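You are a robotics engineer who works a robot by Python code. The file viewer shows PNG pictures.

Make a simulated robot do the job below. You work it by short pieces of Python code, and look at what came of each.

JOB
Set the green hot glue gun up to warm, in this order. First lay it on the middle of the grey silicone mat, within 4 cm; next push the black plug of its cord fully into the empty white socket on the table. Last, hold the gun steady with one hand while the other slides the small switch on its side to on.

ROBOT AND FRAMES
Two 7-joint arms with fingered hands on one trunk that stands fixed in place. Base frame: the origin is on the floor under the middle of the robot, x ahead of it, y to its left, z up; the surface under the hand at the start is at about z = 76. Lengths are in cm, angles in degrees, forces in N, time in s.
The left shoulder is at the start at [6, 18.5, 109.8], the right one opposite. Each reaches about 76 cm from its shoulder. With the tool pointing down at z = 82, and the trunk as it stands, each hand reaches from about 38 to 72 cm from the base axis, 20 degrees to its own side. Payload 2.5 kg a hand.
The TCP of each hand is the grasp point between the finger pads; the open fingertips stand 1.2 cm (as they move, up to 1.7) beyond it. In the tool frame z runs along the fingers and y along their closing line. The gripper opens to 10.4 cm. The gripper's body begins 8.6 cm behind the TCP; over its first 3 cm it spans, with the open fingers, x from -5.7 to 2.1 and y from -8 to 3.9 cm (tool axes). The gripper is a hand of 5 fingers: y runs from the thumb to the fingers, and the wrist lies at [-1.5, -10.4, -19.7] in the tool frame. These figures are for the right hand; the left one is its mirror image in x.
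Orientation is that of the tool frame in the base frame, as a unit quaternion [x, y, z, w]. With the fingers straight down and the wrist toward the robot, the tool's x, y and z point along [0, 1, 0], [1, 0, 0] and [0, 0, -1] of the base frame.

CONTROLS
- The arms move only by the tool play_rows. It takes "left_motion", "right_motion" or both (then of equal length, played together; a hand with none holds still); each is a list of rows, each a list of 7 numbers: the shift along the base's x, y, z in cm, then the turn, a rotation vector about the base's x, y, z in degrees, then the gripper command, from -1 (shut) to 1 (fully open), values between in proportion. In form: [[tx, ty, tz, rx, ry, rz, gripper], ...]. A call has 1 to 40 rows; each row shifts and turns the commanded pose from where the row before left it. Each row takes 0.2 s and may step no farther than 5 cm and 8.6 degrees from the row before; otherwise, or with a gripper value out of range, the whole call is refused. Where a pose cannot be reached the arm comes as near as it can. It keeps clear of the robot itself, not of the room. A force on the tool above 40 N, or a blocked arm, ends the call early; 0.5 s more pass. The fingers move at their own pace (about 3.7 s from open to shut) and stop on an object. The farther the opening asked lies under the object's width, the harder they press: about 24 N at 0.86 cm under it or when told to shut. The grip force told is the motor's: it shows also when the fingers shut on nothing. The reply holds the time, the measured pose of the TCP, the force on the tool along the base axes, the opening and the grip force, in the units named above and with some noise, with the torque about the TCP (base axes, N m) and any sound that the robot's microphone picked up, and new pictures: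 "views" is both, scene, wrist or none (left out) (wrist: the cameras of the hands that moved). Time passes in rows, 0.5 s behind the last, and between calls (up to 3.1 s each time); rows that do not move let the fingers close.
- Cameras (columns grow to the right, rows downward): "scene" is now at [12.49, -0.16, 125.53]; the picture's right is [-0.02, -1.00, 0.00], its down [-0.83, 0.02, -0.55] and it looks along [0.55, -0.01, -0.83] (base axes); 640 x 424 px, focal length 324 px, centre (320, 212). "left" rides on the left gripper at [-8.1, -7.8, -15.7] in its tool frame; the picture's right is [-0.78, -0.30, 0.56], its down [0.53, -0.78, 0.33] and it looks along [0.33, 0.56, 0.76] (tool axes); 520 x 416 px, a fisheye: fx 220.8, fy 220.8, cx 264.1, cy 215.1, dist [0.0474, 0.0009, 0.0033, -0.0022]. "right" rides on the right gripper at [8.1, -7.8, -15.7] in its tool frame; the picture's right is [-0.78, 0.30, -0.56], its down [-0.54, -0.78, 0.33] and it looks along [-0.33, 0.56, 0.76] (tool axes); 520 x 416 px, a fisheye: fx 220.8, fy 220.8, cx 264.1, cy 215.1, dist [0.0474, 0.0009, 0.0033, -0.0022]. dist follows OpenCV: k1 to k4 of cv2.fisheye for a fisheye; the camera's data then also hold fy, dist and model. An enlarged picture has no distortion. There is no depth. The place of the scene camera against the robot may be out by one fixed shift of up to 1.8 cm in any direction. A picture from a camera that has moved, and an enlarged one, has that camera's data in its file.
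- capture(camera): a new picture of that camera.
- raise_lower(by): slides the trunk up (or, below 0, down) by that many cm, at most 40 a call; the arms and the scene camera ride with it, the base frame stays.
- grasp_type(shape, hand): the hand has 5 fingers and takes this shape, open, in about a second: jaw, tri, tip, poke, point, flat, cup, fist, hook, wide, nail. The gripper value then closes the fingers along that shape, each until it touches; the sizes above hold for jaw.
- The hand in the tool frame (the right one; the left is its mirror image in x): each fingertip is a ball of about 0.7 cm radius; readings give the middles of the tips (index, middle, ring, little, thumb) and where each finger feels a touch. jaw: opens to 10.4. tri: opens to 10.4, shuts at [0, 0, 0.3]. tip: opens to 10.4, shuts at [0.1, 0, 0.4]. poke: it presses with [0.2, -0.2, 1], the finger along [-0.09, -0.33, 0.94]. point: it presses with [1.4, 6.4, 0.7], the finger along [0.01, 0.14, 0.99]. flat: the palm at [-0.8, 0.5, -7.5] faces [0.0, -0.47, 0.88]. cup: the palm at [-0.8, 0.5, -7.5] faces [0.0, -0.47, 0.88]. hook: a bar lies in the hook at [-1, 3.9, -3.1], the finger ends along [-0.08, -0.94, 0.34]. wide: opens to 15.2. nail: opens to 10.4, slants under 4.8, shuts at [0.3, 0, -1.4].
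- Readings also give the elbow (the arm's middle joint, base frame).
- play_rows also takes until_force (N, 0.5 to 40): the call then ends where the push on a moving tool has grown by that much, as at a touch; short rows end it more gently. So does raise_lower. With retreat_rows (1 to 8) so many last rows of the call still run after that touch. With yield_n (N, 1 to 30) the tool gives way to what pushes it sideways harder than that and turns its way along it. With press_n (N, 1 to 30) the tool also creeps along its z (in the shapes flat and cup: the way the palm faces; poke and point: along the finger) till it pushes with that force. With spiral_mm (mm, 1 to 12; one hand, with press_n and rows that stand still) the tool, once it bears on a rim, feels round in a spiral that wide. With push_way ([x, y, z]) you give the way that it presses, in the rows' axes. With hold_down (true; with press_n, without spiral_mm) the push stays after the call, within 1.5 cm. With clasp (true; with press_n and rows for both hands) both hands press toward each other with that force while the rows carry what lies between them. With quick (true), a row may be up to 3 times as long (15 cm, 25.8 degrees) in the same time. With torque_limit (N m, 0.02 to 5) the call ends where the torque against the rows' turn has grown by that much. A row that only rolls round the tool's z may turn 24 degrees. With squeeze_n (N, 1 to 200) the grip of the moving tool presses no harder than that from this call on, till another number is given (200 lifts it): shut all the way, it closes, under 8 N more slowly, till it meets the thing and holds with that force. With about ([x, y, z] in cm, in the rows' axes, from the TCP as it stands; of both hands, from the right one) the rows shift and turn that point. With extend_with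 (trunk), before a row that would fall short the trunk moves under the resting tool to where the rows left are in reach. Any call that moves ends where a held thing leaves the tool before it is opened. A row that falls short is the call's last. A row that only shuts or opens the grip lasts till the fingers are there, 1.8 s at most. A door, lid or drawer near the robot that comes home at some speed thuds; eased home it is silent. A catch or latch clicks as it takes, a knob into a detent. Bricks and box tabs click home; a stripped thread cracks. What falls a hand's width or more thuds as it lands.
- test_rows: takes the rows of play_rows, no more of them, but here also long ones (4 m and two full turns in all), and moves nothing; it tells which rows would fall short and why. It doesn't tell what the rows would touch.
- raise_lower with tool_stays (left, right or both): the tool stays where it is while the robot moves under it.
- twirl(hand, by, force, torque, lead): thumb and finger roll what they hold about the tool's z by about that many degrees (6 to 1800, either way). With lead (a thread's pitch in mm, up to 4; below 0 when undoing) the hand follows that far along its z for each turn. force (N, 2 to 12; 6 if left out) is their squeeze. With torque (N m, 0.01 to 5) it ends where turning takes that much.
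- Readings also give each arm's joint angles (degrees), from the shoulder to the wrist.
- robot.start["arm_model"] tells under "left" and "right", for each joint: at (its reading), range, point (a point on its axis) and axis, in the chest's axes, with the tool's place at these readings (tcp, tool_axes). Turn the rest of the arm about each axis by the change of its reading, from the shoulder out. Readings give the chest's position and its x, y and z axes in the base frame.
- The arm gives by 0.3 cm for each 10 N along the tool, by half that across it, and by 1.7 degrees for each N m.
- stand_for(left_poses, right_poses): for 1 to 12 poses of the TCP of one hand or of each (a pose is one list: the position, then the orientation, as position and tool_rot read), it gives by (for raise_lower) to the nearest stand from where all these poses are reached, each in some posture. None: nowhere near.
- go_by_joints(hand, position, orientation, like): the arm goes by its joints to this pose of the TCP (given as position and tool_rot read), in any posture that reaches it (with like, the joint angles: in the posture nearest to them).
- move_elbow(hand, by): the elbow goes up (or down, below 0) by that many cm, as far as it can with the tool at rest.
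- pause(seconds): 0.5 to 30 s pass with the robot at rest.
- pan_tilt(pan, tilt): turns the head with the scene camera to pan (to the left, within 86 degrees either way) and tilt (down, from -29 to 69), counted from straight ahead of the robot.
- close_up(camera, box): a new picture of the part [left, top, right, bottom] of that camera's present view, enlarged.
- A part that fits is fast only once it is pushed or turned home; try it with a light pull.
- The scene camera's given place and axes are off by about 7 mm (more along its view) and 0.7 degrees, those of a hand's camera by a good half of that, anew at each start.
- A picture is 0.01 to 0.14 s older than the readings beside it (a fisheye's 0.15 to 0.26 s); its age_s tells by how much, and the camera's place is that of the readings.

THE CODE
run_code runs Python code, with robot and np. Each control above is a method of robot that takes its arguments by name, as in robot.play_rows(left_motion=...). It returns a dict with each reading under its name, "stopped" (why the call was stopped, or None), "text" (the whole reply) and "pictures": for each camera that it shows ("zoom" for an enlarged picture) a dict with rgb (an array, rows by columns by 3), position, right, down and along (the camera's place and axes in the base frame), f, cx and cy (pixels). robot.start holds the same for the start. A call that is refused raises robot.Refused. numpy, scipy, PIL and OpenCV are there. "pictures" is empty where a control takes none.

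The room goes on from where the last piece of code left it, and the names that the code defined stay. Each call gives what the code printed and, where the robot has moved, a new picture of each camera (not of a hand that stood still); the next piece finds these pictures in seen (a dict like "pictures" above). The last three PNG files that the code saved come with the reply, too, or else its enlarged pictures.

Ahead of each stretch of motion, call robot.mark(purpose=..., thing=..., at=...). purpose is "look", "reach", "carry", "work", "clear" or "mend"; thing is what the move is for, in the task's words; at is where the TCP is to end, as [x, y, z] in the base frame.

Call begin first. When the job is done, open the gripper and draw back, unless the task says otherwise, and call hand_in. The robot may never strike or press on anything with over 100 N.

Request:
begin()

```text
The code runs in /workdir/runs/start0.
time_s: 0.0
left_position: [45.41, 27.63, 109.45]
left_tool_rot: [0.708, 0.706, 0.0, -0.001]
left_wrist_force: [0.2, -0.5, -0.3]
left_moment: [0.0, -0.02, -0.02]
left_opening: 10.35
left_gripper_force: 0.1
left_shape: jaw
left_fingertips: [[-0.55, 5.78, 0.34], [1.16, 5.92, 0.47], [2.73, 5.94, 0.03], [4.41, 5.64, -1.98], [-0.01, -5.94, 0.25]]
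left_joint angles: [77.9, 50.9, -25.9, 102.1, 64.0, -115.2, 28.5]
left_elbow: [23.68, 38.74, 107.68]
right_position: [54.67, -7.72, 96.38]
right_tool_rot: [0.707, 0.707, 0.0, 0.0]
right_wrist_force: [0.2, -1.1, 1.0]
right_moment: [0.0, -0.01, -0.03]
right_opening: 10.4
right_gripper_force: 0.1
right_shape: jaw
right_fingertips: [[0.61, 5.8, 0.37], [-1.11, 5.87, 0.43], [-2.76, 5.9, 0.04], [-4.3, 5.73, -1.87], [0.08, -5.87, 0.22]]
right_joint angles: [65.5, 16.0, -39.3, 91.2, 30.2, -103.5, 39.2]
right_elbow: [30.44, -24.68, 100.28]
trunk travel left (down, up): [-49.3, 44.7]
chest position: [0.0, -0.02, 109.81]
chest axes: [[1.0, 0.0, 0.0], [0.0, 1.0, 0.0], [0.0, 0.0, 1.0]]
head pan, tilt: [-1.1, 56.5]
at 0 s; pictures: scene, right, left
```

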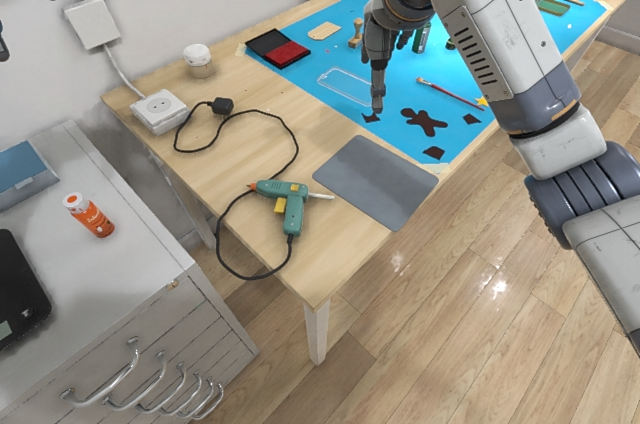

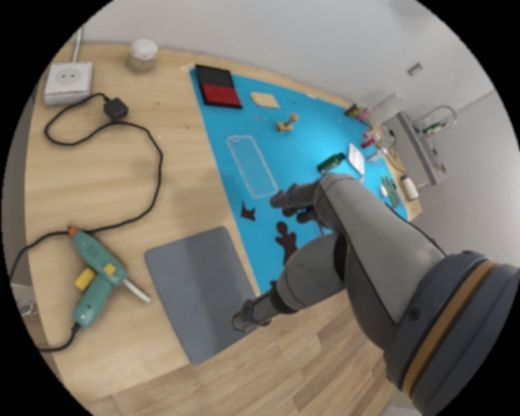

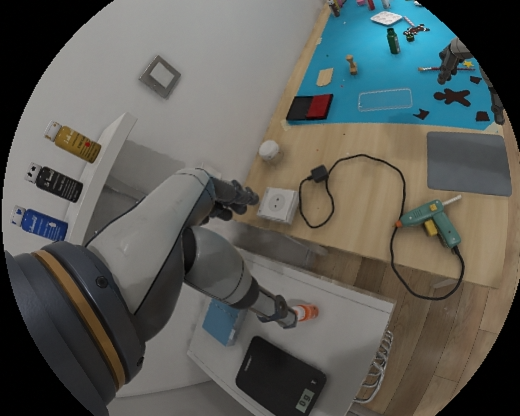

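```python
from PIL import Image
import cv2, json
print(robot.start.keys())
for k,v in robot.start['pictures'].items():
    print(k,{a:(b if a!='rgb' else b.shape) for a,b in v.items()})
print(robot.start['arm_model'])
def zoom(cam,box,name):
    r=robot.close_up(camera=cam,box=box)
    p=r['pictures']['zoom']
    Image.fromarray(p['rgb']).save(name+'.png')
    return p
z_gun=zoom('scene',[235,160,345,250],'a')
z_plug=zoom('scene',[120,70,250,150],'b')
z_mat=zoom('scene',[295,120,455,240],'c')
print({a:(b if a!='rgb' else b.shape) for a,b in z_gun.items()})
```

```text
dict_keys(['stopped', 'text', 'time_s', 'left_position', 'left_tool_rot', 'left_wrist_force', 'left_moment', 'left_opening', 'left_gripper_force', 'left_shape', 'left_fingertips', 'left_joint angles', 'left_elbow', 'right_position', 'right_tool_rot', 'right_wrist_force', 'right_moment', 'right_opening', 'right_gripper_force', 'right_shape', 'right_fingertips', 'right_joint angles', 'right_elbow', 'trunk travel left (down, up)', 'chest position', 'chest axes', 'head pan, tilt', 'pictures', 'arm_model'])
scene {'position': array([ 12.49,  -0.16, 125.53]), 'right': array([-0.0186, -0.9998,  0.    ]), 'down': array([-0.8336,  0.0155, -0.5521]), 'along': array([ 0.552 , -0.0103, -0.8338]), 'f': 324.5, 'cx': 320.0, 'cy': 212.0, 'age_s': 0.033, 'rgb': (424, 640, 3)}
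right {'position': array([ 46.97,   0.4 , 112.12]), 'right': array([ 0.2966, -0.7753,  0.5576]), 'down': array([-0.7759, -0.536 , -0.3325]), 'along': array([ 0.5567, -0.3341, -0.7606]), 'f': 220.8, 'cx': 264.1, 'cy': 215.1, 'fy': 220.8, 'dist': array([ 0.0474,  0.0009,  0.0033, -0.0022]), 'model': 'fisheye', 'age_s': 0.233, 'rgb': (416, 520, 3)}
left {'position': array([ 37.55,  19.37, 125.12]), 'right': array([-0.2952, -0.775 , -0.5587]), 'down': array([-0.7768,  0.5351, -0.3318]), 'along': array([ 0.5561,  0.3362, -0.7601]), 'f': 220.8, 'cx': 264.1, 'cy': 215.1, 'fy': 220.8, 'dist': array([ 0.0474,  0.0009,  0.0033, -0.0022]), 'model': 'fisheye', 'age_s': 0.195, 'rgb': (416, 520, 3)}
{'left': {'at': [77.91, 50.87, -25.95, 102.1, 63.96, -115.17, 28.52], 'range': [[-66.0, 170.0], [-23.0, 147.0], [-147.0, 147.0], [2.0, 144.0], [-164.0, 164.0], [-115.0, 115.0], [-172.0, 172.0]], 'point': [[6.0, 12.62, 0.0], [6.0, 18.5, 0.0], [11.0, 24.78, -1.07], [23.7, 38.89, -1.95], [28.28, 36.69, 4.93], [34.99, 29.04, 19.39], [38.3, 29.05, 15.0]], 'axis': [[0.0, -1.0, 0.0], [0.2094, 0.0, 0.9778], [-0.6171, -0.7757, 0.1322], [0.5904, -0.5675, -0.5739], [-0.3792, 0.4327, -0.8179], [-0.381, -0.8785, -0.2881], [-0.6019, -0.0008, 0.7985]], 'slides': [False, False, False, False, False, False, False], 'tcp': [45.44, 27.56, -0.33], 'tool_axes': [[-0.0003, 1.0, 0.0008], [1.0, 0.0003, 0.0001], [0.0001, 0.0008, -1.0]]}, 'right': {'at': [65.52, 15.96, -39.33, 91.22, 30.23, -103.54, 39.21], 'range': [[-66.0, 170.0], [-23.0, 147.0], [-147.0, 147.0], [2.0, 144.0], [-164.0, 164.0], [-115.0, 115.0], [-172.0, 172.0]], 'point': [[6.0, -12.62, 0.0], [6.0, -18.5, 0.0], [13.09, -20.73, -3.23], [30.58, -24.71, -9.49], [36.19, -20.11, -4.94], [44.32, -9.24, 6.38], [47.63, -9.24, 1.99]], 'axis': [[0.0, -1.0, 0.0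], [-0.4143, 0.0, -0.9101], [0.875, -0.275, -0.3984], [0.069, -0.7437, 0.6649], [0.4604, 0.615, 0.6401], [0.5052, -0.7745, 0.3807], [0.6018, 0.0, -0.7986]], 'slides': [False, False, False, False, False, False, False], 'tcp': [54.77, -7.74, -13.34], 'tool_axes': [[-0.0005, 1.0, -0.0004], [1.0, 0.0005, 0.0], [0.0, -0.0004, -1.0]]}}
{'position': array([ 12.49,  -0.16, 125.53]), 'right': array([-0.0186, -0.9998,  0.    ]), 'down': array([-0.8336,  0.0155, -0.5521]), 'along': array([ 0.552 , -0.0103, -0.8338]), 'f': 1528.9, 'cx': 461.3, 'cy': 245.0, 'age_s': 0.033, 'rgb': (424, 640, 3)}
at 0 s; pictures: a.png, b.png, c.png
```

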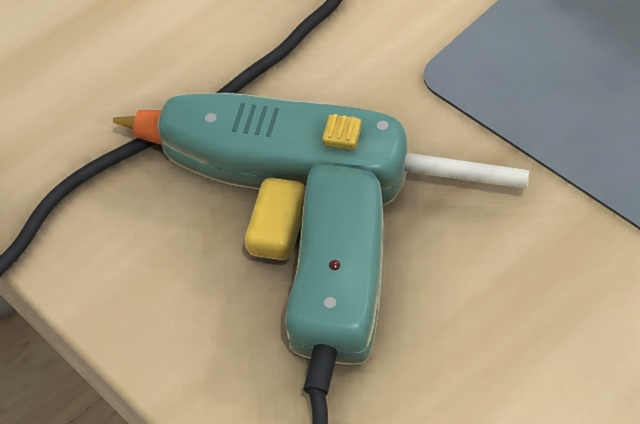

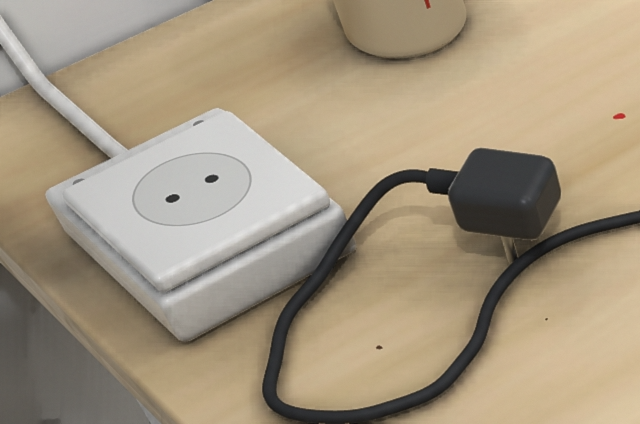

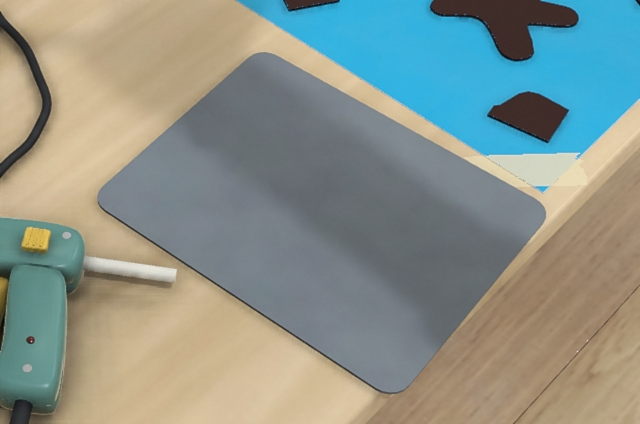

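```python
zp_s=zoom('scene',[195,85,250,125],'a')
zp_r=zoom('right',[85,80,145,135],'b')
zp_l=zoom('left',[295,150,345,195],'c')
for z in (zp_s,zp_r,zp_l): print({a:(b if a!='rgb' else b.shape) for a,b in z.items()})
```

```text
{'position': array([ 12.49,  -0.16, 125.53]), 'right': array([-0.0186, -0.9998,  0.    ]), 'down': array([-0.8336,  0.0155, -0.5521]), 'along': array([ 0.552 , -0.0103, -0.8338]), 'f': 3440.0, 'cx': 1353.5, 'cy': 1346.2, 'age_s': 0.033, 'rgb': (424, 640, 3)}
{'position': array([ 46.97,   0.4 , 112.12]), 'right': array([ 0.2966, -0.7753,  0.5576]), 'down': array([-0.7759, -0.536 , -0.3325]), 'along': array([ 0.5567, -0.3341, -0.7606]), 'f': 941.8, 'cx': 1098.7, 'cy': 869.1, 'age_s': 0.233, 'rgb': (520, 520, 3)}
{'position': array([ 37.55,  19.37, 125.12]), 'right': array([-0.2952, -0.775 , -0.5587]), 'down': array([-0.7768,  0.5351, -0.3318]), 'along': array([ 0.5561,  0.3362, -0.7601]), 'f': 1939.8, 'cx': -256.4, 'cy': 654.4, 'age_s': 0.195, 'rgb': (520, 520, 3)}
at 0 s; pictures: a.png, b.png, c.png
```

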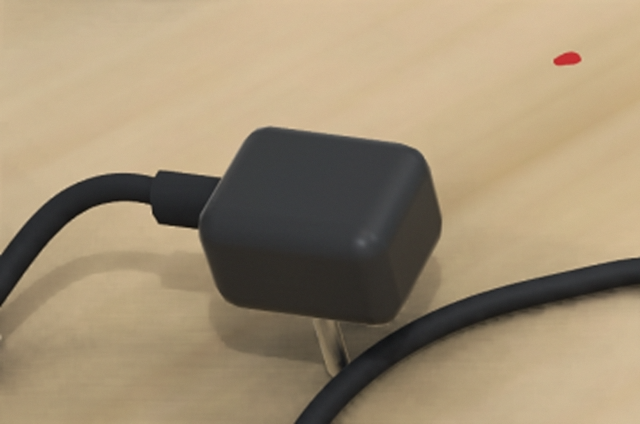

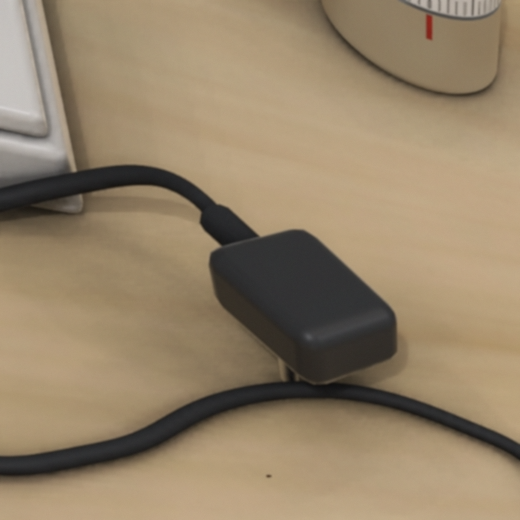

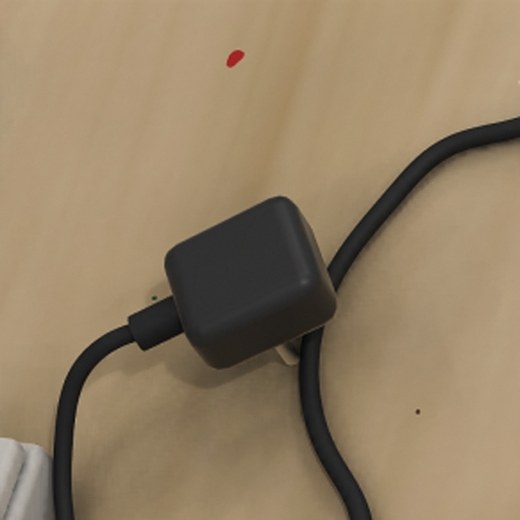

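```python
from scipy.spatial.transform import Rotation as Rot
np.set_printoptions(precision=2,suppress=True,linewidth=160)
def ray(p,u,v):
    if p.get('model')=='fisheye':
        K=np.array([[p['f'],0,p['cx']],[0,p['fy'],p['cy']],[0,0,1]])
        xy=cv2.fisheye.undistortPoints(np.array([[[u,v]]],float),K,np.array(p['dist'],float))[0,0]
    else:
        xy=[(u-p['cx'])/p['f'],(v-p['cy'])/p['f']]
    d=np.array(p['along'])+xy[0]*np.array(p['right'])+xy[1]*np.array(p['down'])
    return np.array(p['position'],float),d/np.linalg.norm(d)
def onz(p,u,v,z):
    o,d=ray(p,u,v); return o+d*(z-o[2])/d[2]
def proj(p,X):
    X=np.array(X,float)-p['position']
    c=np.array([X@p['right'],X@p['down'],X@p['along']])
    if p.get('model')=='fisheye':
        r=np.hypot(c[0],c[1]); th=np.arctan2(r,c[2]); k=p['dist']
        td=th*(1+k[0]*th**2+k[1]*th**4+k[2]*th**6+k[3]*th**8)
        return np.array([p['cx']+p['f']*td*c[0]/r,p['cy']+p['fy']*td*c[1]/r])
    return np.array([p['cx']+p['f']*c[0]/c[2],p['cy']+p['f']*c[1]/c[2]])
def tri(*obs):
    A=np.zeros((3,3));b=np.zeros(3);R=[]
    for p,u,v in obs:
        o,d=ray(p,u,v);M=np.eye(3)-np.outer(d,d);A+=M;b+=M@o;R.append((o,M))
    X=np.linalg.solve(A,b)
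    return X,[round(float(np.linalg.norm(M@(X-o))),2) for o,M in R]
zs_s=zoom('scene',[125,85,195,140],'a')
zs_r=zoom('right',[35,50,105,115],'b')
zs_l=zoom('left',[250,180,305,230],'c')
```

```text
at 0 s; pictures: a.png, b.png, c.png
```

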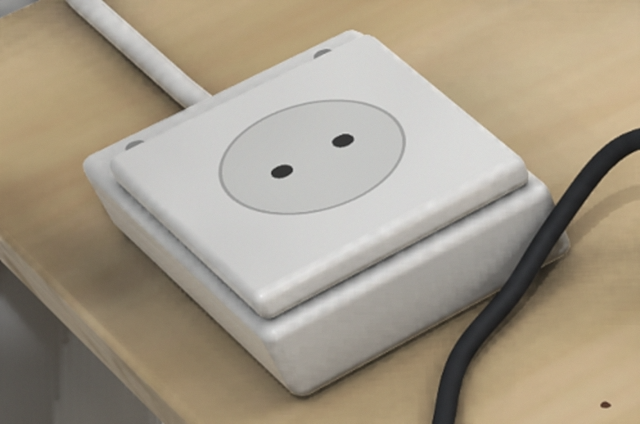

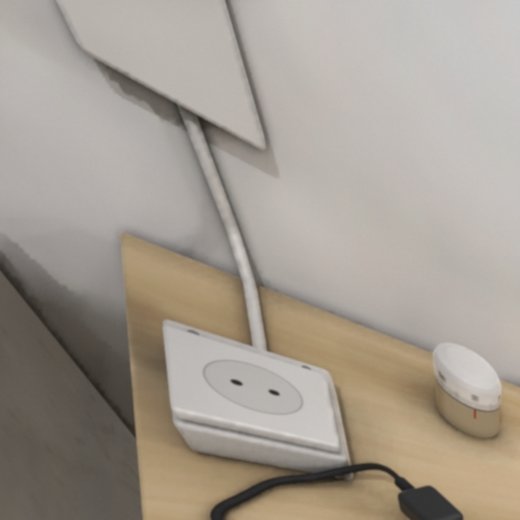

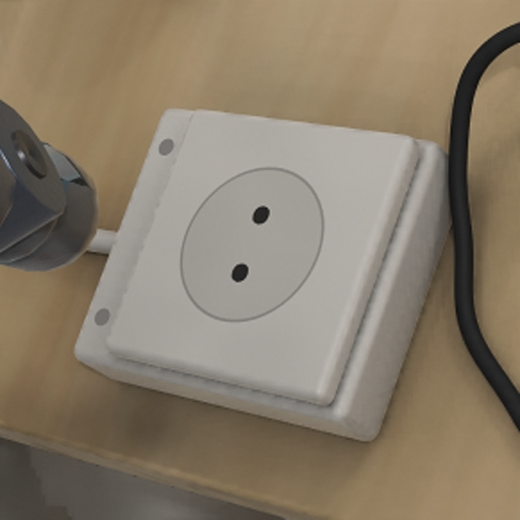

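```python
zg_s=zoom('scene',[275,172,320,202],'a')
zg_r=zoom('right',[55,220,165,335],'b')
zg_l=zoom('left',[388,185,472,265],'c')
```

```text
at 0 s; pictures: a.png, b.png, c.png
```

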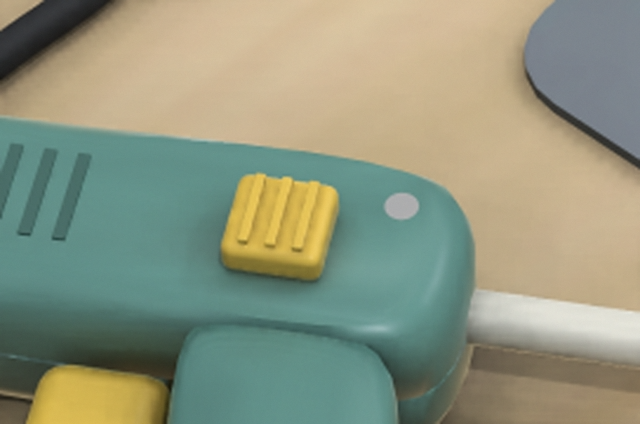

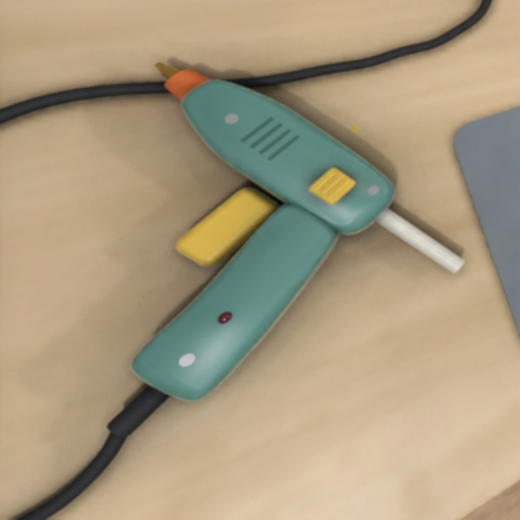

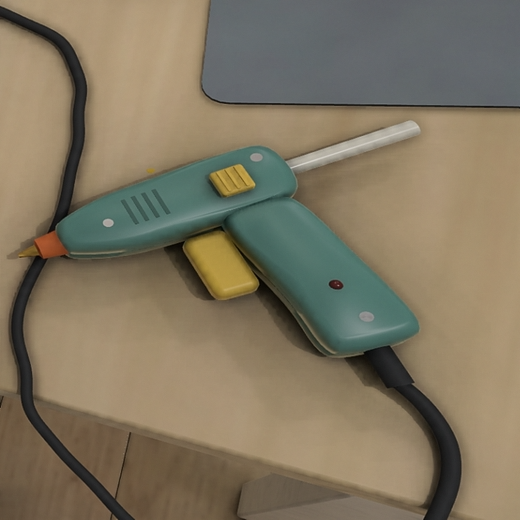

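```python
F={
'scrF':[(z_gun,210,118),(zg_r,231,118),(zg_l,108,223)],
'scrR':[(z_gun,382,125),(zg_r,374,190),(zg_l,256,157)],
'scrH':[(z_gun,330,302),(zg_r,187,360),(zg_l,366,317)],
'led':[(z_gun,334.5,265),(zg_r,225,317),(zg_l,336,285)],
'noz':[(z_gun,113,121),(zg_r,157,65),(zg_l,19,256)],
'sw':[(z_gun,343,128),(zg_r,332,184),(zg_l,233,179)],
'hA':[(zs_s,282,171.5),(zs_r,236,382),(zs_l,240,272)],
'hB':[(zs_s,343,141),(zs_r,274,392),(zs_l,261,214)],
'red':[(zp_s,567,59),(zp_l,235,58)],
'dot':[(z_plug,547,319),(zp_r,268,476),(zp_l,418,411)],
'sA':[(zs_s,135,147),(zs_r,193,332),(zs_l,102,317)],
'sB':[(zs_s,323,54),(zs_r,306,368),(zs_l,166,147)],
}
for k,o in F.items():
    print(k,*tri(*o), *( [tri(o[0],o[1])[0],tri(o[0],o[2])[0],tri(o[1],o[2])[0]] if len(o)==3 else []))
```

```text
scrF [50.23  9.46 77.83] [0.38, 0.23, 0.2] [50.02  9.27 78.27] [50.59  9.35 77.22] [50.16  9.66 77.98]
scrR [49.84  2.65 77.63] [0.38, 0.24, 0.21] [49.64  2.53 78.07] [50.2   2.47 77.08] [49.77  2.86 77.77]
scrH [41.61  4.43 77.78] [0.35, 0.22, 0.24] [41.49  4.29 78.16] [41.88  4.3  77.21] [41.57  4.62 77.88]
led [43.26  4.33 77.72] [0.36, 0.22, 0.22] [43.13  4.2  78.08] [43.53  4.18 77.17] [43.21  4.52 77.85]
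noz [51.17 13.6  76.56] [0.34, 0.21, 0.21] [50.92 13.35 77.04] [51.56 13.57 75.92] [51.12 13.77 76.64]
sw [49.3   4.21 78.21] [0.44, 0.28, 0.19] [49.13  4.08 78.6 ] [49.64  4.   77.62] [49.21  4.46 78.44]
hA [71.29 35.26 79.18] [0.5, 0.24, 0.34] [70.27 34.19 80.11] [72.61 35.85 77.89] [71.35 35.61 79.09]
hB [72.7  33.92 79.12] [0.51, 0.25, 0.32] [71.61 32.86 80.1 ] [74.12 34.5  77.76] [72.73 34.24 79.1 ]
red [84.33 17.61 73.42] [0.23, 0.23]
dot [67.6  19.12 75.2 ] [0.51, 0.31, 0.24] [66.78 18.55 76.18] [68.55 19.16 74.1 ] [67.48 19.34 75.39]
sA [73.64 40.52 78.26] [0.49, 0.22, 0.35] [72.61 39.36 79.17] [75.05 41.29 76.92] [73.75 40.93 78.13]
sB [77.94 36.23 78.2 ] [0.55, 0.27, 0.36] [76.49 34.92 79.38] [79.69 36.95 76.66] [78.02 36.61 78.12]
at 0 s; pictures: none, as the robot has not moved
```

```python
zb_s=zoom('scene',[350,85,500,175],'a')
zb_r=zoom('right',[215,160,305,250],'b')
zb_l=zoom('left',[405,65,500,135],'c')
```

```text
at 0 s; pictures: a.png, b.png, c.png
```

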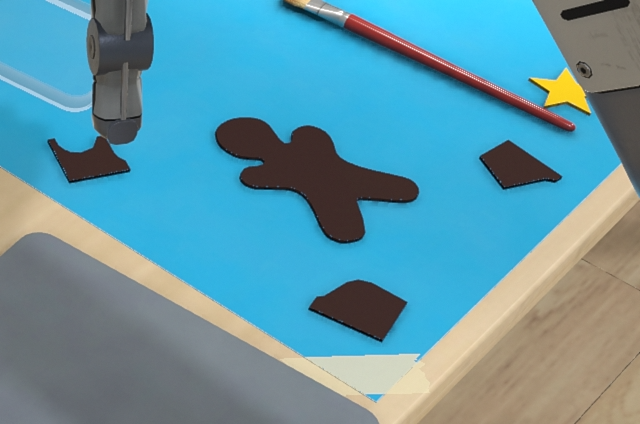

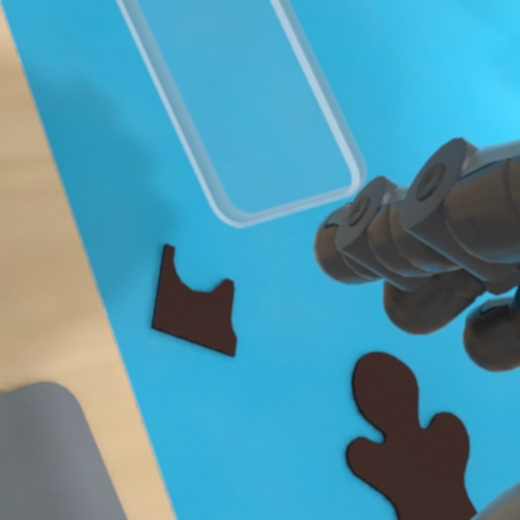

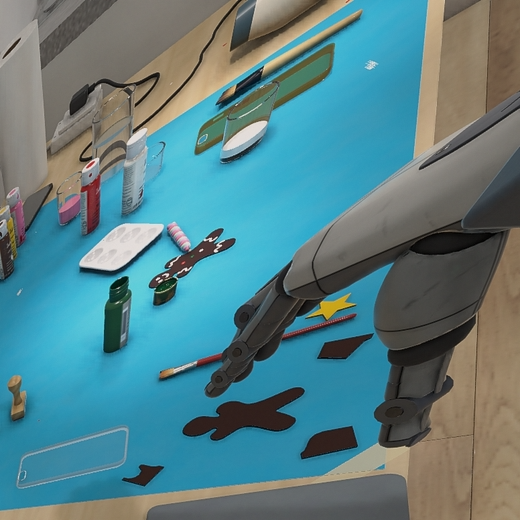

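```python
S=robot.start
def pose(r,h): return np.array(r[h+'_position'],float),Rot.from_quat(r[h+'_tool_rot'])
def tips(r,h):
    p,R=pose(r,h); return p+R.apply(np.array(r[h+'_fingertips']))
def overlay(p,pts,name,rad=None,lines=None):
    im=p['rgb'].copy()
    for X in pts:
        u=proj(p,X)
        cv2.circle(im,(int(round(u[0])),int(round(u[1]))),2,(255,0,0),-1)
        if rad:
            d=X-p['position'];d/=np.linalg.norm(d);a=np.cross(d,[0.3,0.1,1]);a/=np.linalg.norm(a);b=np.cross(d,a)
            c=np.array([proj(p,X+rad*(np.cos(t)*a+np.sin(t)*b)) for t in np.linspace(0,2*np.pi,40)])
            cv2.polylines(im,[np.round(c*16).astype(np.int32)],True,(255,255,0),1,cv2.LINE_AA,4)
    for L in (lines or []):
        c=np.array([proj(p,X) for X in L])
        cv2.polylines(im,[np.round(c*16).astype(np.int32)],False,(255,0,255),1,cv2.LINE_AA,4)
    Image.fromarray(im).save(name+'.png')
zt_s=zoom('scene',[335,20,435,120],'a'); overlay(zt_s,tips(S,'right'),'a',0.7)
zt_r=zoom('right',[215,175,345,345],'b'); overlay(zt_r,tips(S,'right'),'b',0.7)
zt_l=zoom('left',[195,170,325,340],'c'); overlay(zt_l,tips(S,'left'),'c',0.7)
```

```text
at 0 s; pictures: a.png, b.png, c.png
```

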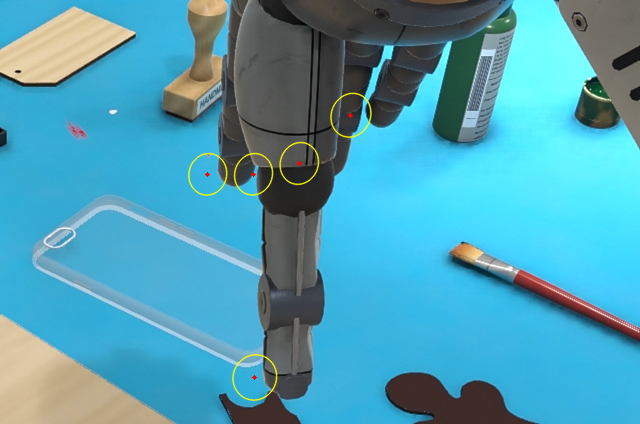

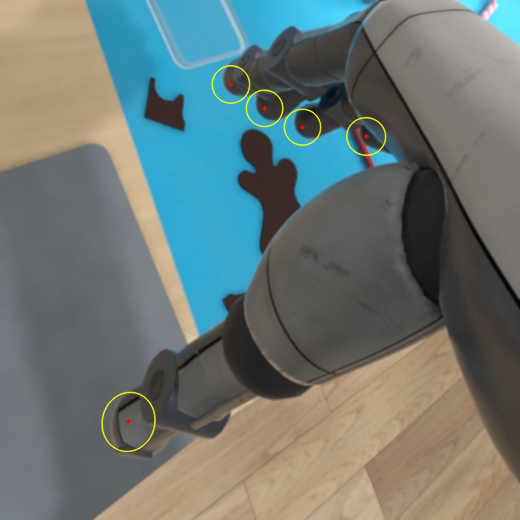

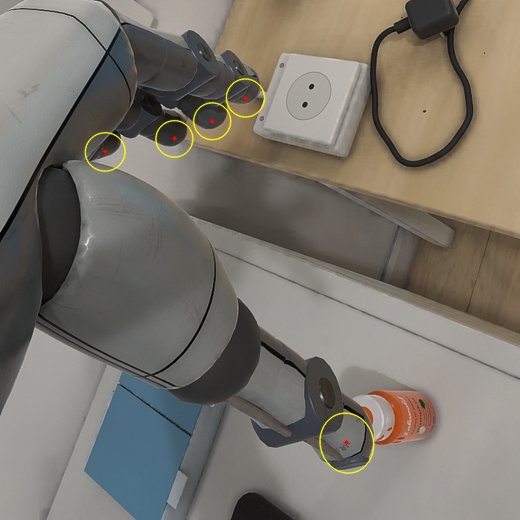

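```python
from scipy.optimize import least_squares
for p in (z_gun,z_plug,z_mat,zp_s,zs_s,zg_s,zb_s,zt_s,S['pictures']['scene']): p['cam']='scene'
for p in (zp_r,zs_r,zg_r,zb_r,zt_r,S['pictures']['right']): p['cam']='right'
for p in (zp_l,zs_l,zg_l,zb_l,zt_l,S['pictures']['left']): p['cam']='left'
def zoom(cam,box,name):
    r=robot.close_up(camera=cam,box=[int(round(b)) for b in box])
    p=r['pictures']['zoom']; p['cam']=cam
    if name: Image.fromarray(p['rgb']).save(name+'.png')
    return p
F.update({
'c1':[(zb_s,70,180),(zb_r,153,327),(zb_l,145,485)],
'c2':[(zb_s,130,169),(zb_r,235,355),(zb_l,163,467)],
'c3':[(zb_s,383,339),(zb_l,358,446)],
'c4':[(zb_s,309,308),(zb_l,301,458)],
'c5':[(zb_s,503,187),(zb_l,346,358)],
'brush':[(zb_s,574,128),(zb_l,356,316)],
})
tr=tips(S,'right');tl=tips(S,'left')
KN=[(zt_s,237,167,tr[0],.2),(zt_s,288,378,tr[4],.2),
    (zt_r,240,80,tr[0],.15),(zt_r,273,105,tr[1],.15),(zt_r,312,121,tr[2],.15),(zt_r,134,424,tr[4],.15),
    (zt_l,246,95,tl[0],.15),(zt_l,212,119,tl[1],.15),(zt_l,174,132,tl[2],.15),(zt_l,347,443,tl[4],.15),
    (zb_l,216,387,tr[0],.25)]
CAMS=['scene','right','left']
E={c:np.zeros(6) for c in CAMS}
def cor(p,E_=None):
    e=(E_ or E)[p['cam']]
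    M=np.array([p['right'],p['down'],p['along']],float).T
    q=dict(p); q['position']=np.array(p['position'])+M@e[:3]
    M2=M@Rot.from_rotvec(np.radians(e[3:])).as_matrix()
    q['right'],q['down'],q['along']=M2.T
    return q
PLANE={'red':0,'dot':0,'c1':0.35,'c2':0.35,'c3':0.35,'c4':0.35,'c5':0.35}
def ba(ztab=(76,1.0),verbose=True):
    names=list(F); X0=np.array([tri(*F[n])[0] for n in names])
    # ideal camera-frame rays
    def prep(p,u,v):
        o,d=ray(p,u,v); M=np.array([p['right'],p['down'],p['along']],float).T
        return (CAMS.index(p['cam']),o,M,M.T@d)
    O=[[prep(*o) for o in F[n]] for n in names]; K=[(prep(*k[:3]),k[3],k[4]) for k in KN]
    def res(x):
        Rm=[Rot.from_rotvec(np.radians(x[6*i+3:6*i+6])).as_matrix() for i in range(3)]
        r=[]
        def rr(o,X):
            i,pos,M,d=o; c=Rm[i].T@(M.T@(X-pos)-x[6*i:6*i+3]); return np.cross(c,d)
        Xs=x[19:].reshape(-1,3)
        for n,ob,X in zip(names,O,Xs):
            for o in ob: r+=list(rr(o,X)/0.07)
            if n in PLANE: r.append((X[2]-x[18]-PLANE[n])/0.12)
        for o,X,s in K: r+=list(rr(o,X)/s)
        r+=list(x[0:3]/1.0)+list(x[3:6]/0.5)+list(x[6:9]/0.25)+list(x[9:12]/0.3)+list(x[12:15]/0.25)+list(x[15:18]/0.3)
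        r.append((x[18]-ztab[0])/ztab[1])
        return np.array(r)
    s=least_squares(res,np.r_[np.zeros(18),76,X0.ravel()],loss='soft_l1')
    for i,c in enumerate(CAMS): E[c]=s.x[6*i:6*i+6]
    P=dict(zip(names,s.x[19:].reshape(-1,3)))
    if verbose:
        print(E,'table',s.x[18],'cost',s.cost)
        for n in names: print(n,P[n],tri(*[(cor(p),u,v) for p,u,v in F[n]])[1])
    return P,s.x[18]
P,ZT=ba()
```

```text
{'scene': array([-0.57,  0.19,  0.83,  0.43, -0.27, -0.38]), 'right': array([-0.21,  0.03,  0.1 , -0.19, -0.27,  0.27]), 'left': array([-0.15,  0.06,  0.08, -0.12,  0.43, -0.07])} table 75.69397585497515 cost 10.444650250119428
scrF [49.9   9.7  78.54] [0.01, 0.01, 0.01]
scrR [49.47  3.05 78.55] [0.02, 0.03, 0.01]
scrH [41.45  4.77 78.58] [0.02, 0.01, 0.03]
led [43.06  4.67 78.53] [0.01, 0.02, 0.03]
noz [50.83 13.77 77.22] [0.04, 0.03, 0.01]
sw [48.95  4.57 79.05] [0.04, 0.06, 0.03]
hA [70.93 35.35 79.34] [0.01, 0.02, 0.02]
hB [72.31 34.01 79.31] [0.02, 0.01, 0.01]
red [81.63 17.74 75.7 ] [0.02, 0.02]
dot [67.03 19.24 75.76] [0.01, 0.02, 0.02]
sA [73.3  40.6  78.39] [0.01, 0.02, 0.01]
sB [77.5  36.3  78.39] [0.01, 0.02, 0.01]
c1 [ 69.4  -10.49  76.06] [0.01, 0.01, 0.02]
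c2 [ 70.34 -13.73  75.99] [0.03, 0.04, 0.02]
c3 [ 58.01 -24.32  76.08] [0.02, 0.02]
c4 [ 60.29 -21.25  75.97] [0.03, 0.03]
c5 [ 68.68 -32.9   76.04] [0.02, 0.02]
brush [ 73.08 -37.8   76.13] [0.05, 0.05]
at 0 s; pictures: none, as the robot has not moved
```

```python
def contour(p,seed,thr=105,k=45):
    g=p['rgb'][...,0].astype(np.uint8); m=(cv2.GaussianBlur(g,(3,3),0)<thr).astype(np.uint8)
    m=cv2.morphologyEx(m,cv2.MORPH_CLOSE,np.ones((5,5),np.uint8))
    # fill highlights
    n,lab,st,_=cv2.connectedComponentsWithStats(1-m)
    for i in range(1,n):
        if st[i,4]<900: m[lab==i]=1
    o=cv2.morphologyEx(m,cv2.MORPH_OPEN,cv2.getStructuringElement(cv2.MORPH_ELLIPSE,(k,k)))
    n,lab=cv2.connectedComponents(o); o=(lab==lab[seed[1],seed[0]]).astype(np.uint8)
    c=max(cv2.findContours(o,cv2.RETR_EXTERNAL,cv2.CHAIN_APPROX_NONE)[0],key=len)[:,0]
    dt=cv2.distanceTransform(m,cv2.DIST_L2,3)
    return c[dt[c[:,1],c[:,0]]<1.6][::6]
CS=[(zp_s,contour(zp_s,(320,220),115,61)),(zp_r,contour(zp_r,(300,300),100,41)),(zp_l,contour(zp_l,(250,280),90,47))]
def sdbox(q,h,r):
    d=np.abs(q)-(h-r); return np.linalg.norm(np.maximum(d,0),axis=-1)+np.minimum(d.max(-1),0)-r
def silres(c,R,h,r,rays):
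    out=[]
    for o,D in rays:
        t0=D@(c-o); T=t0[:,None]+np.linspace(-3.5,3.5,141)[None]
        Q=(o+D[:,None]*T[...,None]-c)@R
        out+=list(sdbox(Q,h,r).min(1))
    return np.array(out)
rays=[(cor(p)['position'],np.array([ray(cor(p),*u)[1] for u in c])) for p,c in CS]
c0=tri((cor(zp_s),320,225),(cor(zp_r),303,305),(cor(zp_l),250,282));print(c0)
for tilt0 in (0,15,-15):
    s=least_squares(lambda x:silres(x[:3],Rot.from_euler('ZYX',x[3:6],degrees=True).as_matrix(),x[6:9],x[9],rays),np.r_[c0[0],-20,0,tilt0,1.8,1.8,1.1,0.4],loss='soft_l1',f_scale=0.03)
    print(s.x,np.std(s.fun))
plugfit=s.x
Rp=Rot.from_euler('ZYX',s.x[3:6],degrees=True);cp=s.x[:3]
for nm,o in dict(pin=[(zp_s,338,366),(zp_l,291,357)],relief=[(zp_s,157,197),(zp_r,210,214),(zp_l,135,333)]).items():
    X,e=tri(*[(cor(p),u,v) for p,u,v in o]);print(nm,X,e,Rp.inv().apply(X-cp))
for (p,c),n in zip(CS,'abc'):
    im=p['rgb'].copy()
    for u in c: cv2.circle(im,tuple(int(a) for a in u),1,(255,0,0),-1)
    Image.fromarray(im).save(n+'.png')
```

```text
(array([71.44, 20.97, 79.13]), [0.04, 0.04, 0.07])
[ 71.69  21.04  78.56 -10.25  -4.05   1.22   1.63   1.82   1.27  -0.76] 0.14183072817062597
[ 71.91  21.15  78.2   -8.53 -16.04  14.12   1.66   1.84   1.55  -0.71] 0.1338356232589012
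[ 71.65  21.05  78.6  -15.74  -2.53  -5.82   1.59   1.77   1.34  -1.04] 0.14937142488642668
pin [70.72 21.24 76.05] [0.0, 0.0] [-1.06  0.19 -2.5 ]
relief [72.16 24.38 79.31] [0.06, 0.03, 0.06] [-0.38  3.25  1.06]
at 0 s; pictures: a.png, b.png, c.png
```

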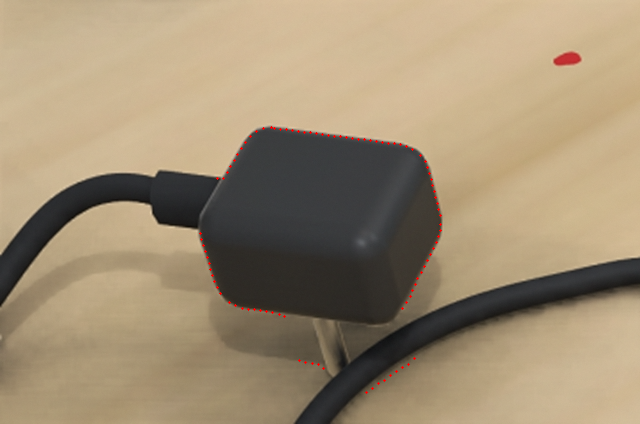

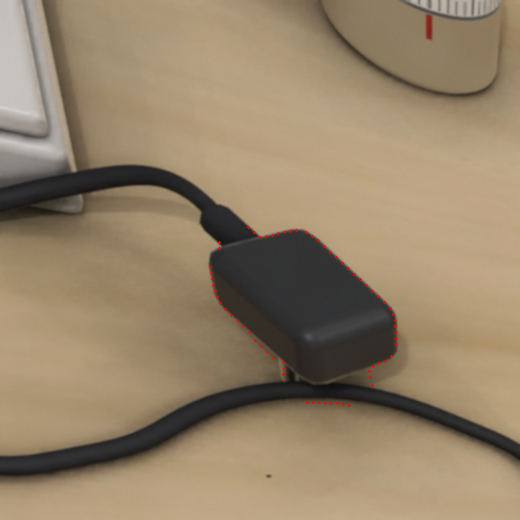

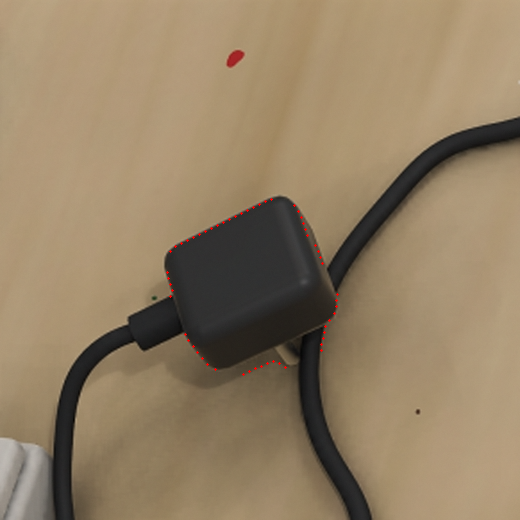

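```python
c_s=[tuple(u) for u in CS[0][1] if u[1]<303]+[(240,306),(280,312),(320,317),(372,323),(395,317)]
c_r=[tuple(u) for u in CS[1][1] if u[1]<290 and not(u[0]<258 and u[1]<246)]+[(396,315),(396,350),(385,363),(350,374),(320,382),(300,376),(260,338),(222,302)]
c_l=[tuple(u) for u in CS[2][1] if u[1]<322 or (u[0]<215)]+[(222,368),(260,353),(300,336),(325,324)]
CS2=[(zp_s,c_s),(zp_r,c_r),(zp_l,c_l)]
rays=[(cor(p)['position'],np.array([ray(cor(p),*u)[1] for u in c])) for p,c in CS2]
for tilt0 in (0,15,-15):
    s=least_squares(lambda x:silres(x[:3],Rot.from_euler('ZYX',x[3:6],degrees=True).as_matrix(),x[6:9],x[9],rays),np.r_[c0[0],-20,0,tilt0,1.8,1.8,1.1,0.4],loss='soft_l1',f_scale=0.03)
    print(s.x,np.std(s.fun))
plugfit=s.x
Rp=Rot.from_euler('ZYX',s.x[3:6],degrees=True);cp=s.x[:3]
for nm,o in dict(pin=[(zp_s,338,366),(zp_l,291,357)],relief=[(zp_s,157,197),(zp_r,210,214),(zp_l,135,333)]).items():
    X,e=tri(*[(cor(p),u,v) for p,u,v in o]);print(nm,X,e,Rp.inv().apply(X-cp))
# top-down ortho maps
def ortho(p,x0,x1,y0,y1,z,res,name=None,grid=5):
    q=cor(p); xs=np.arange(x1,x0,-res); ys=np.arange(y1,y0,-res)
    G=np.stack([*np.meshgrid(xs,ys,indexing='ij'),np.full((len(xs),len(ys)),z)],-1)-q['position']
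    c=np.stack([G@q['right'],G@q['down'],G@q['along']],-1)
    if p.get('model')=='fisheye':
        r=np.hypot(c[...,0],c[...,1]); th=np.arctan2(r,c[...,2]); k=p['dist']
        td=th*(1+k[0]*th**2+k[1]*th**4+k[2]*th**6+k[3]*th**8)
        u=p['cx']+p['f']*td*c[...,0]/r; v=p['cy']+p['f']*td*c[...,1]/r
    else:
        u=p['cx']+p['f']*c[...,0]/c[...,2]; v=p['cy']+p['f']*c[...,1]/c[...,2]
    im=cv2.remap(p['rgb'],u.astype(np.float32),v.astype(np.float32),cv2.INTER_LINEAR)
    for x in np.arange(np.ceil(x0/grid)*grid,x1,grid):
        r=int((x1-x)/res); im[r,::3]=(255,255,255); cv2.putText(im,'%g'%x,(0,r),0,0.4,(255,0,0),1)
    for y in np.arange(np.ceil(y0/grid)*grid+ (grid if y0%grid==0 else 0),y1,grid):
        r=int((y1-y)/res); im[::3,r]=(255,255,255); cv2.putText(im,'%g'%y,(r,10),0,0.4,(255,0,0),1)
    if name: Image.fromarray(im).save(name+'.png')
    return im
zall=zoom('scene',[90,30,470,315],None)
ortho(zall,26,96,-31,56,75.8,0.1,'a')
ortho(z_gun,37.1,54,-5.1,15,78.0,0.025,'b',1)
mc=[onz(cor(z_mat),u,v,76) for u,v in [(92,202),(261,46),(553,206),(397,400)]]
print(np.array(mc),np.mean(mc,0))
```

```text
[ 71.65  21.02  78.89 -10.6    1.5    1.03   1.78   1.98   1.19   0.61] 0.024738005890635677
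[ 71.65  21.02  78.89 -10.6    1.49   1.02   1.78   1.98   1.19   0.61] 0.024741355500592376
[ 71.65  21.02  78.89 -10.6    1.51   1.03   1.78   1.98   1.19   0.61] 0.024740233657199216
pin [70.72 21.24 76.05] [0.0, 0.0] [-0.88  0.   -2.86]
relief [72.16 24.38 79.31] [0.06, 0.03, 0.06] [-0.12  3.41  0.36]
[[ 53.81   1.84  76.  ]
 [ 66.12  -8.44  76.  ]
 [ 53.25 -23.54  76.  ]
 [ 41.03 -13.2   76.  ]] [ 53.55 -10.83  76.  ]
at 0 s; pictures: a.png, b.png
```

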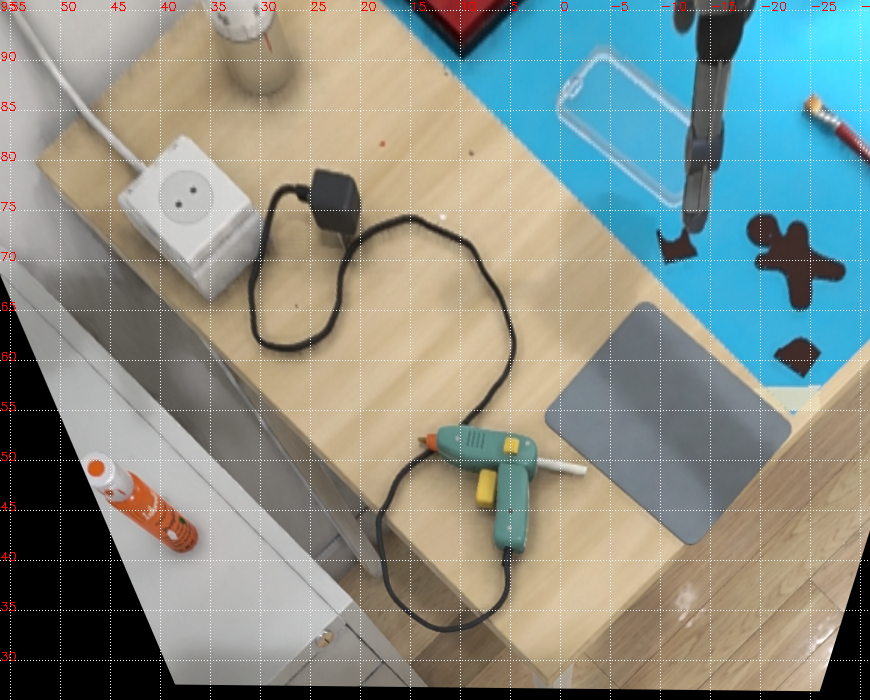

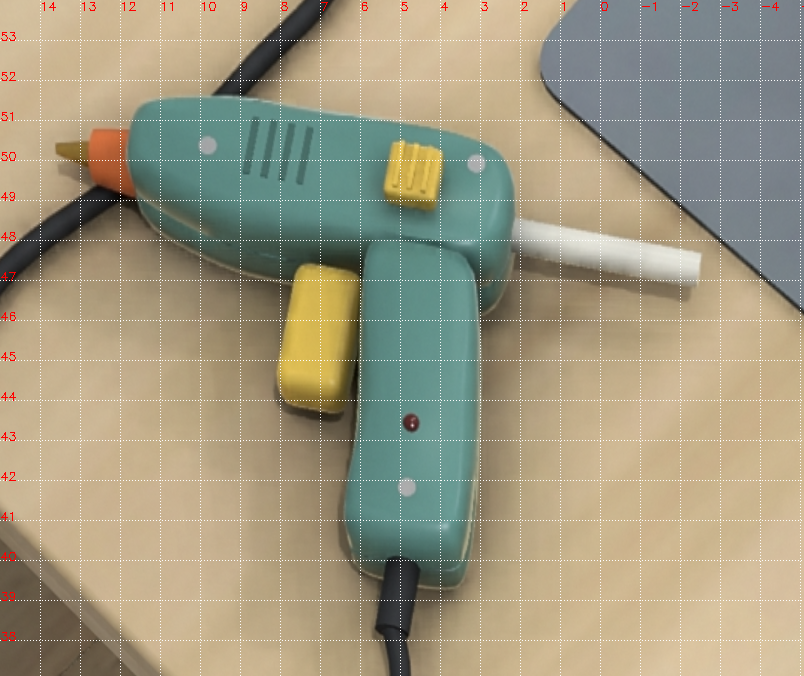

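```python
ortho(zg_r,37.1,54,-5.1,15,77.2,0.025,'a',1)
ortho(zg_l,37.1,54,-5.1,15,77.2,0.025,'b',1)
X,e=tri((cor(z_gun),527,179),(cor(zg_r),459,266),(cor(zg_l),417,128));print(X,e)
d=P['noz']-X;print(np.degrees(np.arctan2(d[1],d[0])))
AM=S['arm_model']
def fk(h,q,chest=None):
    m=AM[h]; R=np.eye(3); t=np.zeros(3); pts=[]
    for i in range(7):
        a=np.array(m['axis'][i]);a=a/np.linalg.norm(a); p=np.array(m['point'][i])
        pts.append(R@p+t)
        Ri=Rot.from_rotvec(a*np.radians(q[i]-m['at'][i])).as_matrix()
        t=R@(p-Ri@p)+t; R=R@Ri
    c=np.array([0,0,109.8]) if chest is None else np.array(chest)
    return R@np.array(m['tcp'])+t+c,R@np.array(m['tool_axes']).T,np.array(pts)+c
p,R,pts=fk('left',AM['left']['at']);print(p,pts,np.linalg.norm(pts[3]-pts[1]),np.linalg.norm(pts[5]-pts[3]))
for e in (2,20,30,40): 
    q=list(AM['left']['at']);q[3]=e;pts=fk('left',q)[2];print(e,np.linalg.norm(pts[5]-pts[1]))
```

```text
[47.76 -2.49 77.31] [0.01, 0.08, 0.08]
79.2934157185913
[ 45.44  27.56 109.47] [[  6.    12.62 109.8 ]
 [  6.    18.5  109.8 ]
 [ 11.    24.78 108.73]
 [ 23.7   38.89 107.85]
 [ 28.28  36.69 114.73]
 [ 34.99  29.04 129.19]
 [ 38.3   29.05 124.8 ]] 27.07110267425396 26.074550811087814
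2 53.056533766951326
20 52.88472951342719
30 52.22521758472824
40 51.168390418826625
at 0 s; pictures: a.png, b.png
```

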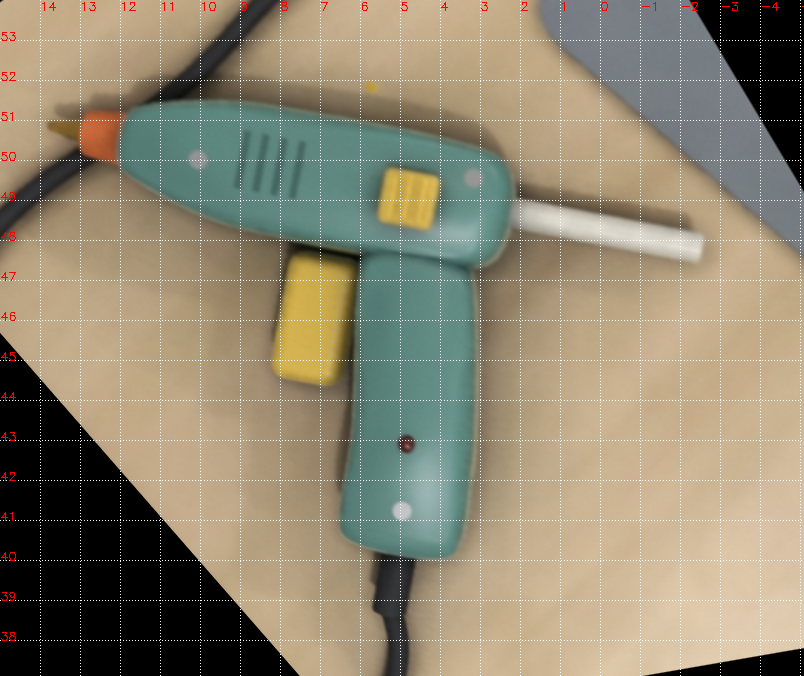

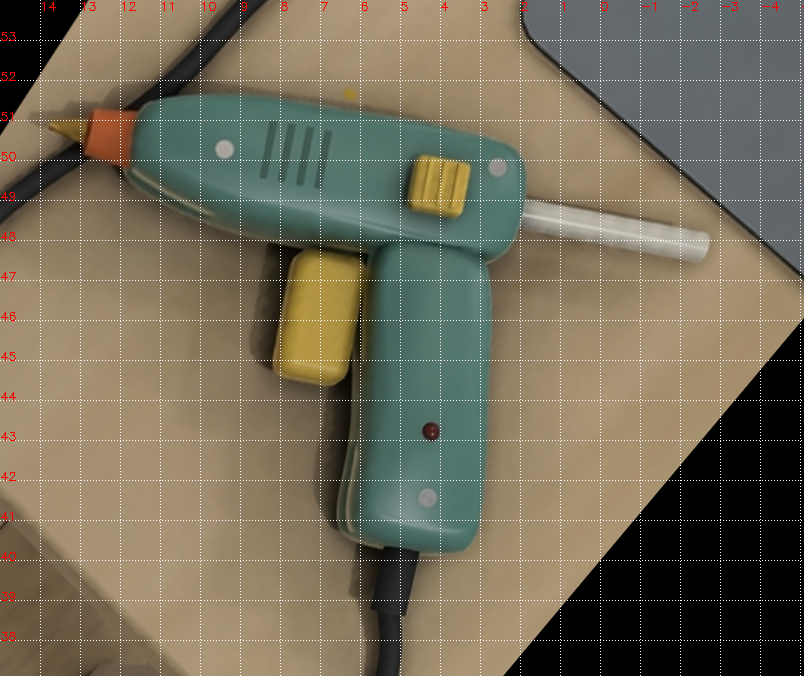

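```python
from scipy.spatial.transform import Slerp
from scipy.interpolate import PchipInterpolator
R0=Rot.from_matrix(np.array([[0,1,0],[1,0,0],[0,0,-1.]]).T)
def RZ(a): return Rot.from_euler('z',a,degrees=True)
def ori(yaw,roll=0,pitch=0):
    # yaw of closing line; roll>0 tilts the fingers to the left of it; pitch>0 tilts them forward
    return RZ(yaw)*Rot.from_euler('y',-pitch,degrees=True)*Rot.from_euler('x',roll,degrees=True)*R0
def gv(w): return float(np.clip(2*w/10.4-1,-1,1))
def path(p0,Ra,wps,g,step=3.0,rstep=6.0,n=None,ease=True):
    Ps=np.array([p0]+[w[0] for w in wps],float); Rs=Rot.concatenate([Ra]+[w[1] for w in wps])
    seg=[max(np.linalg.norm(Ps[i+1]-Ps[i])/step,np.degrees((Rs[i+1]*Rs[i].inv()).magnitude())/rstep,0.8 if len(wps)>1 else 1e-3) for i in range(len(wps))]
    T=np.r_[0,np.cumsum(seg)]
    n=n or int(np.ceil(T[-1]))+(1 if ease else 0)
    u=np.linspace(0,1,n+1)
    if ease: u=0.5*u+0.5*(3*u**2-2*u**3)
    t=np.clip(u*T[-1],0,T[-1]); PP=PchipInterpolator(T,Ps)(t); RR=Slerp(T,Rs)(t)
    return [[*map(float,PP[i+1]-PP[i]),*map(float,np.degrees((RR[i+1]*RR[i].inv()).as_rotvec())),g] for i in range(n)]
last=S
def show(r,hands=('left','right')):
    global last; last=r
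    print('t',r['time_s'],'stopped',r['stopped'],'chest',r.get('chest position'))
    for h in hands:
        print({k[len(h)+1:]:(np.array(v).tolist() if not isinstance(v,(str,dict)) else v) for k,v in r.items() if k.startswith(h+'_')})
G0=np.array([49.87,8.85,77.25]); GC=np.array([47.3,6.2,77.25]); MAT=np.array([53.55,-10.83,77.25]); DY=-25
G1=MAT+RZ(DY).apply(G0-GC); print(G1)
p,R=pose(S,'right')
rows=path(p,R,[(G0+[0,0,6],ori(-10.7)),(G0+[0,0,0.9],ori(-10.7)),(G0+[0,0,4],ori(-10.7)),(G1+[0,0,4],ori(-35.7)),(G1+[0,0,1],ori(-35.7)),(G1+[0,0,8],ori(-35.7))],0.15)
print(len(rows),robot.test_rows(right_motion=rows)['text'])
SK=(P['hA']+P['hB'])/2;d=P['hB']-P['hA'];print(SK,np.degrees(np.arctan2(d[1],d[0])))
for roll in (25,30,35,40,45,50):
  for pitch in (0,):
    a=ori(-10.6,roll,pitch);b=ori(-44,roll,pitch)
    wa=cp+a.apply([1.5,-10.4,-20.5]);wb=SK+[0,0,1.2]+b.apply([1.5,-10.4,-20.5])
    print(roll,wa,wb,np.linalg.norm((wa-[6,18.5,0])[:2]),np.linalg.norm((wb-[6,18.5,0])[:2]),
      robot.stand_for(left_poses=[[*(cp-a.apply([0,0,.8])),*a.as_quat()],[*(SK+[0,0,1.2]-b.apply([0,0,.8])),*b.as_quat()],[*(SK+[0,0,5]-b.apply([0,0,.8])),*b.as_quat()]])['text'])
```

```text
[57.   -9.51 77.25]
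21 every row is in reach
right fingertips at the last pose, as now bent (base frame): [[62.2, -12.4, 85.1], [61.2, -13.9, 85.0], [60.3, -15.3, 85.4], [59.2, -16.4, 87.3], [52.3, -6.1, 85.2]]
[71.62 34.68 79.33] -44.11410049028951
25 [60.08 15.75 98.1 ] [59.06 36.65 99.74] 54.15332249930653 56.08058803448762 by: None
30 [59.78 14.13 97.39] [57.92 35.46 99.03] 53.95769037500961 54.62004332989171 by: None
35 [59.49 12.58 96.54] [56.82 34.33 98.18] 53.81680922983693 53.23012343637155 by: None
40 [59.21 11.11 95.56] [55.78 33.25 97.19] 53.725667545032266 51.92074321341089 by: None
45 [58.96  9.72 94.44] [54.8  32.24 96.08] 53.678043237994686 50.70088530888157 by: None
50 [58.72  8.44 93.21] [53.9  31.3  94.85] 53.66681395993485 49.57853839706087 by: None
at 0 s; pictures: scene
```

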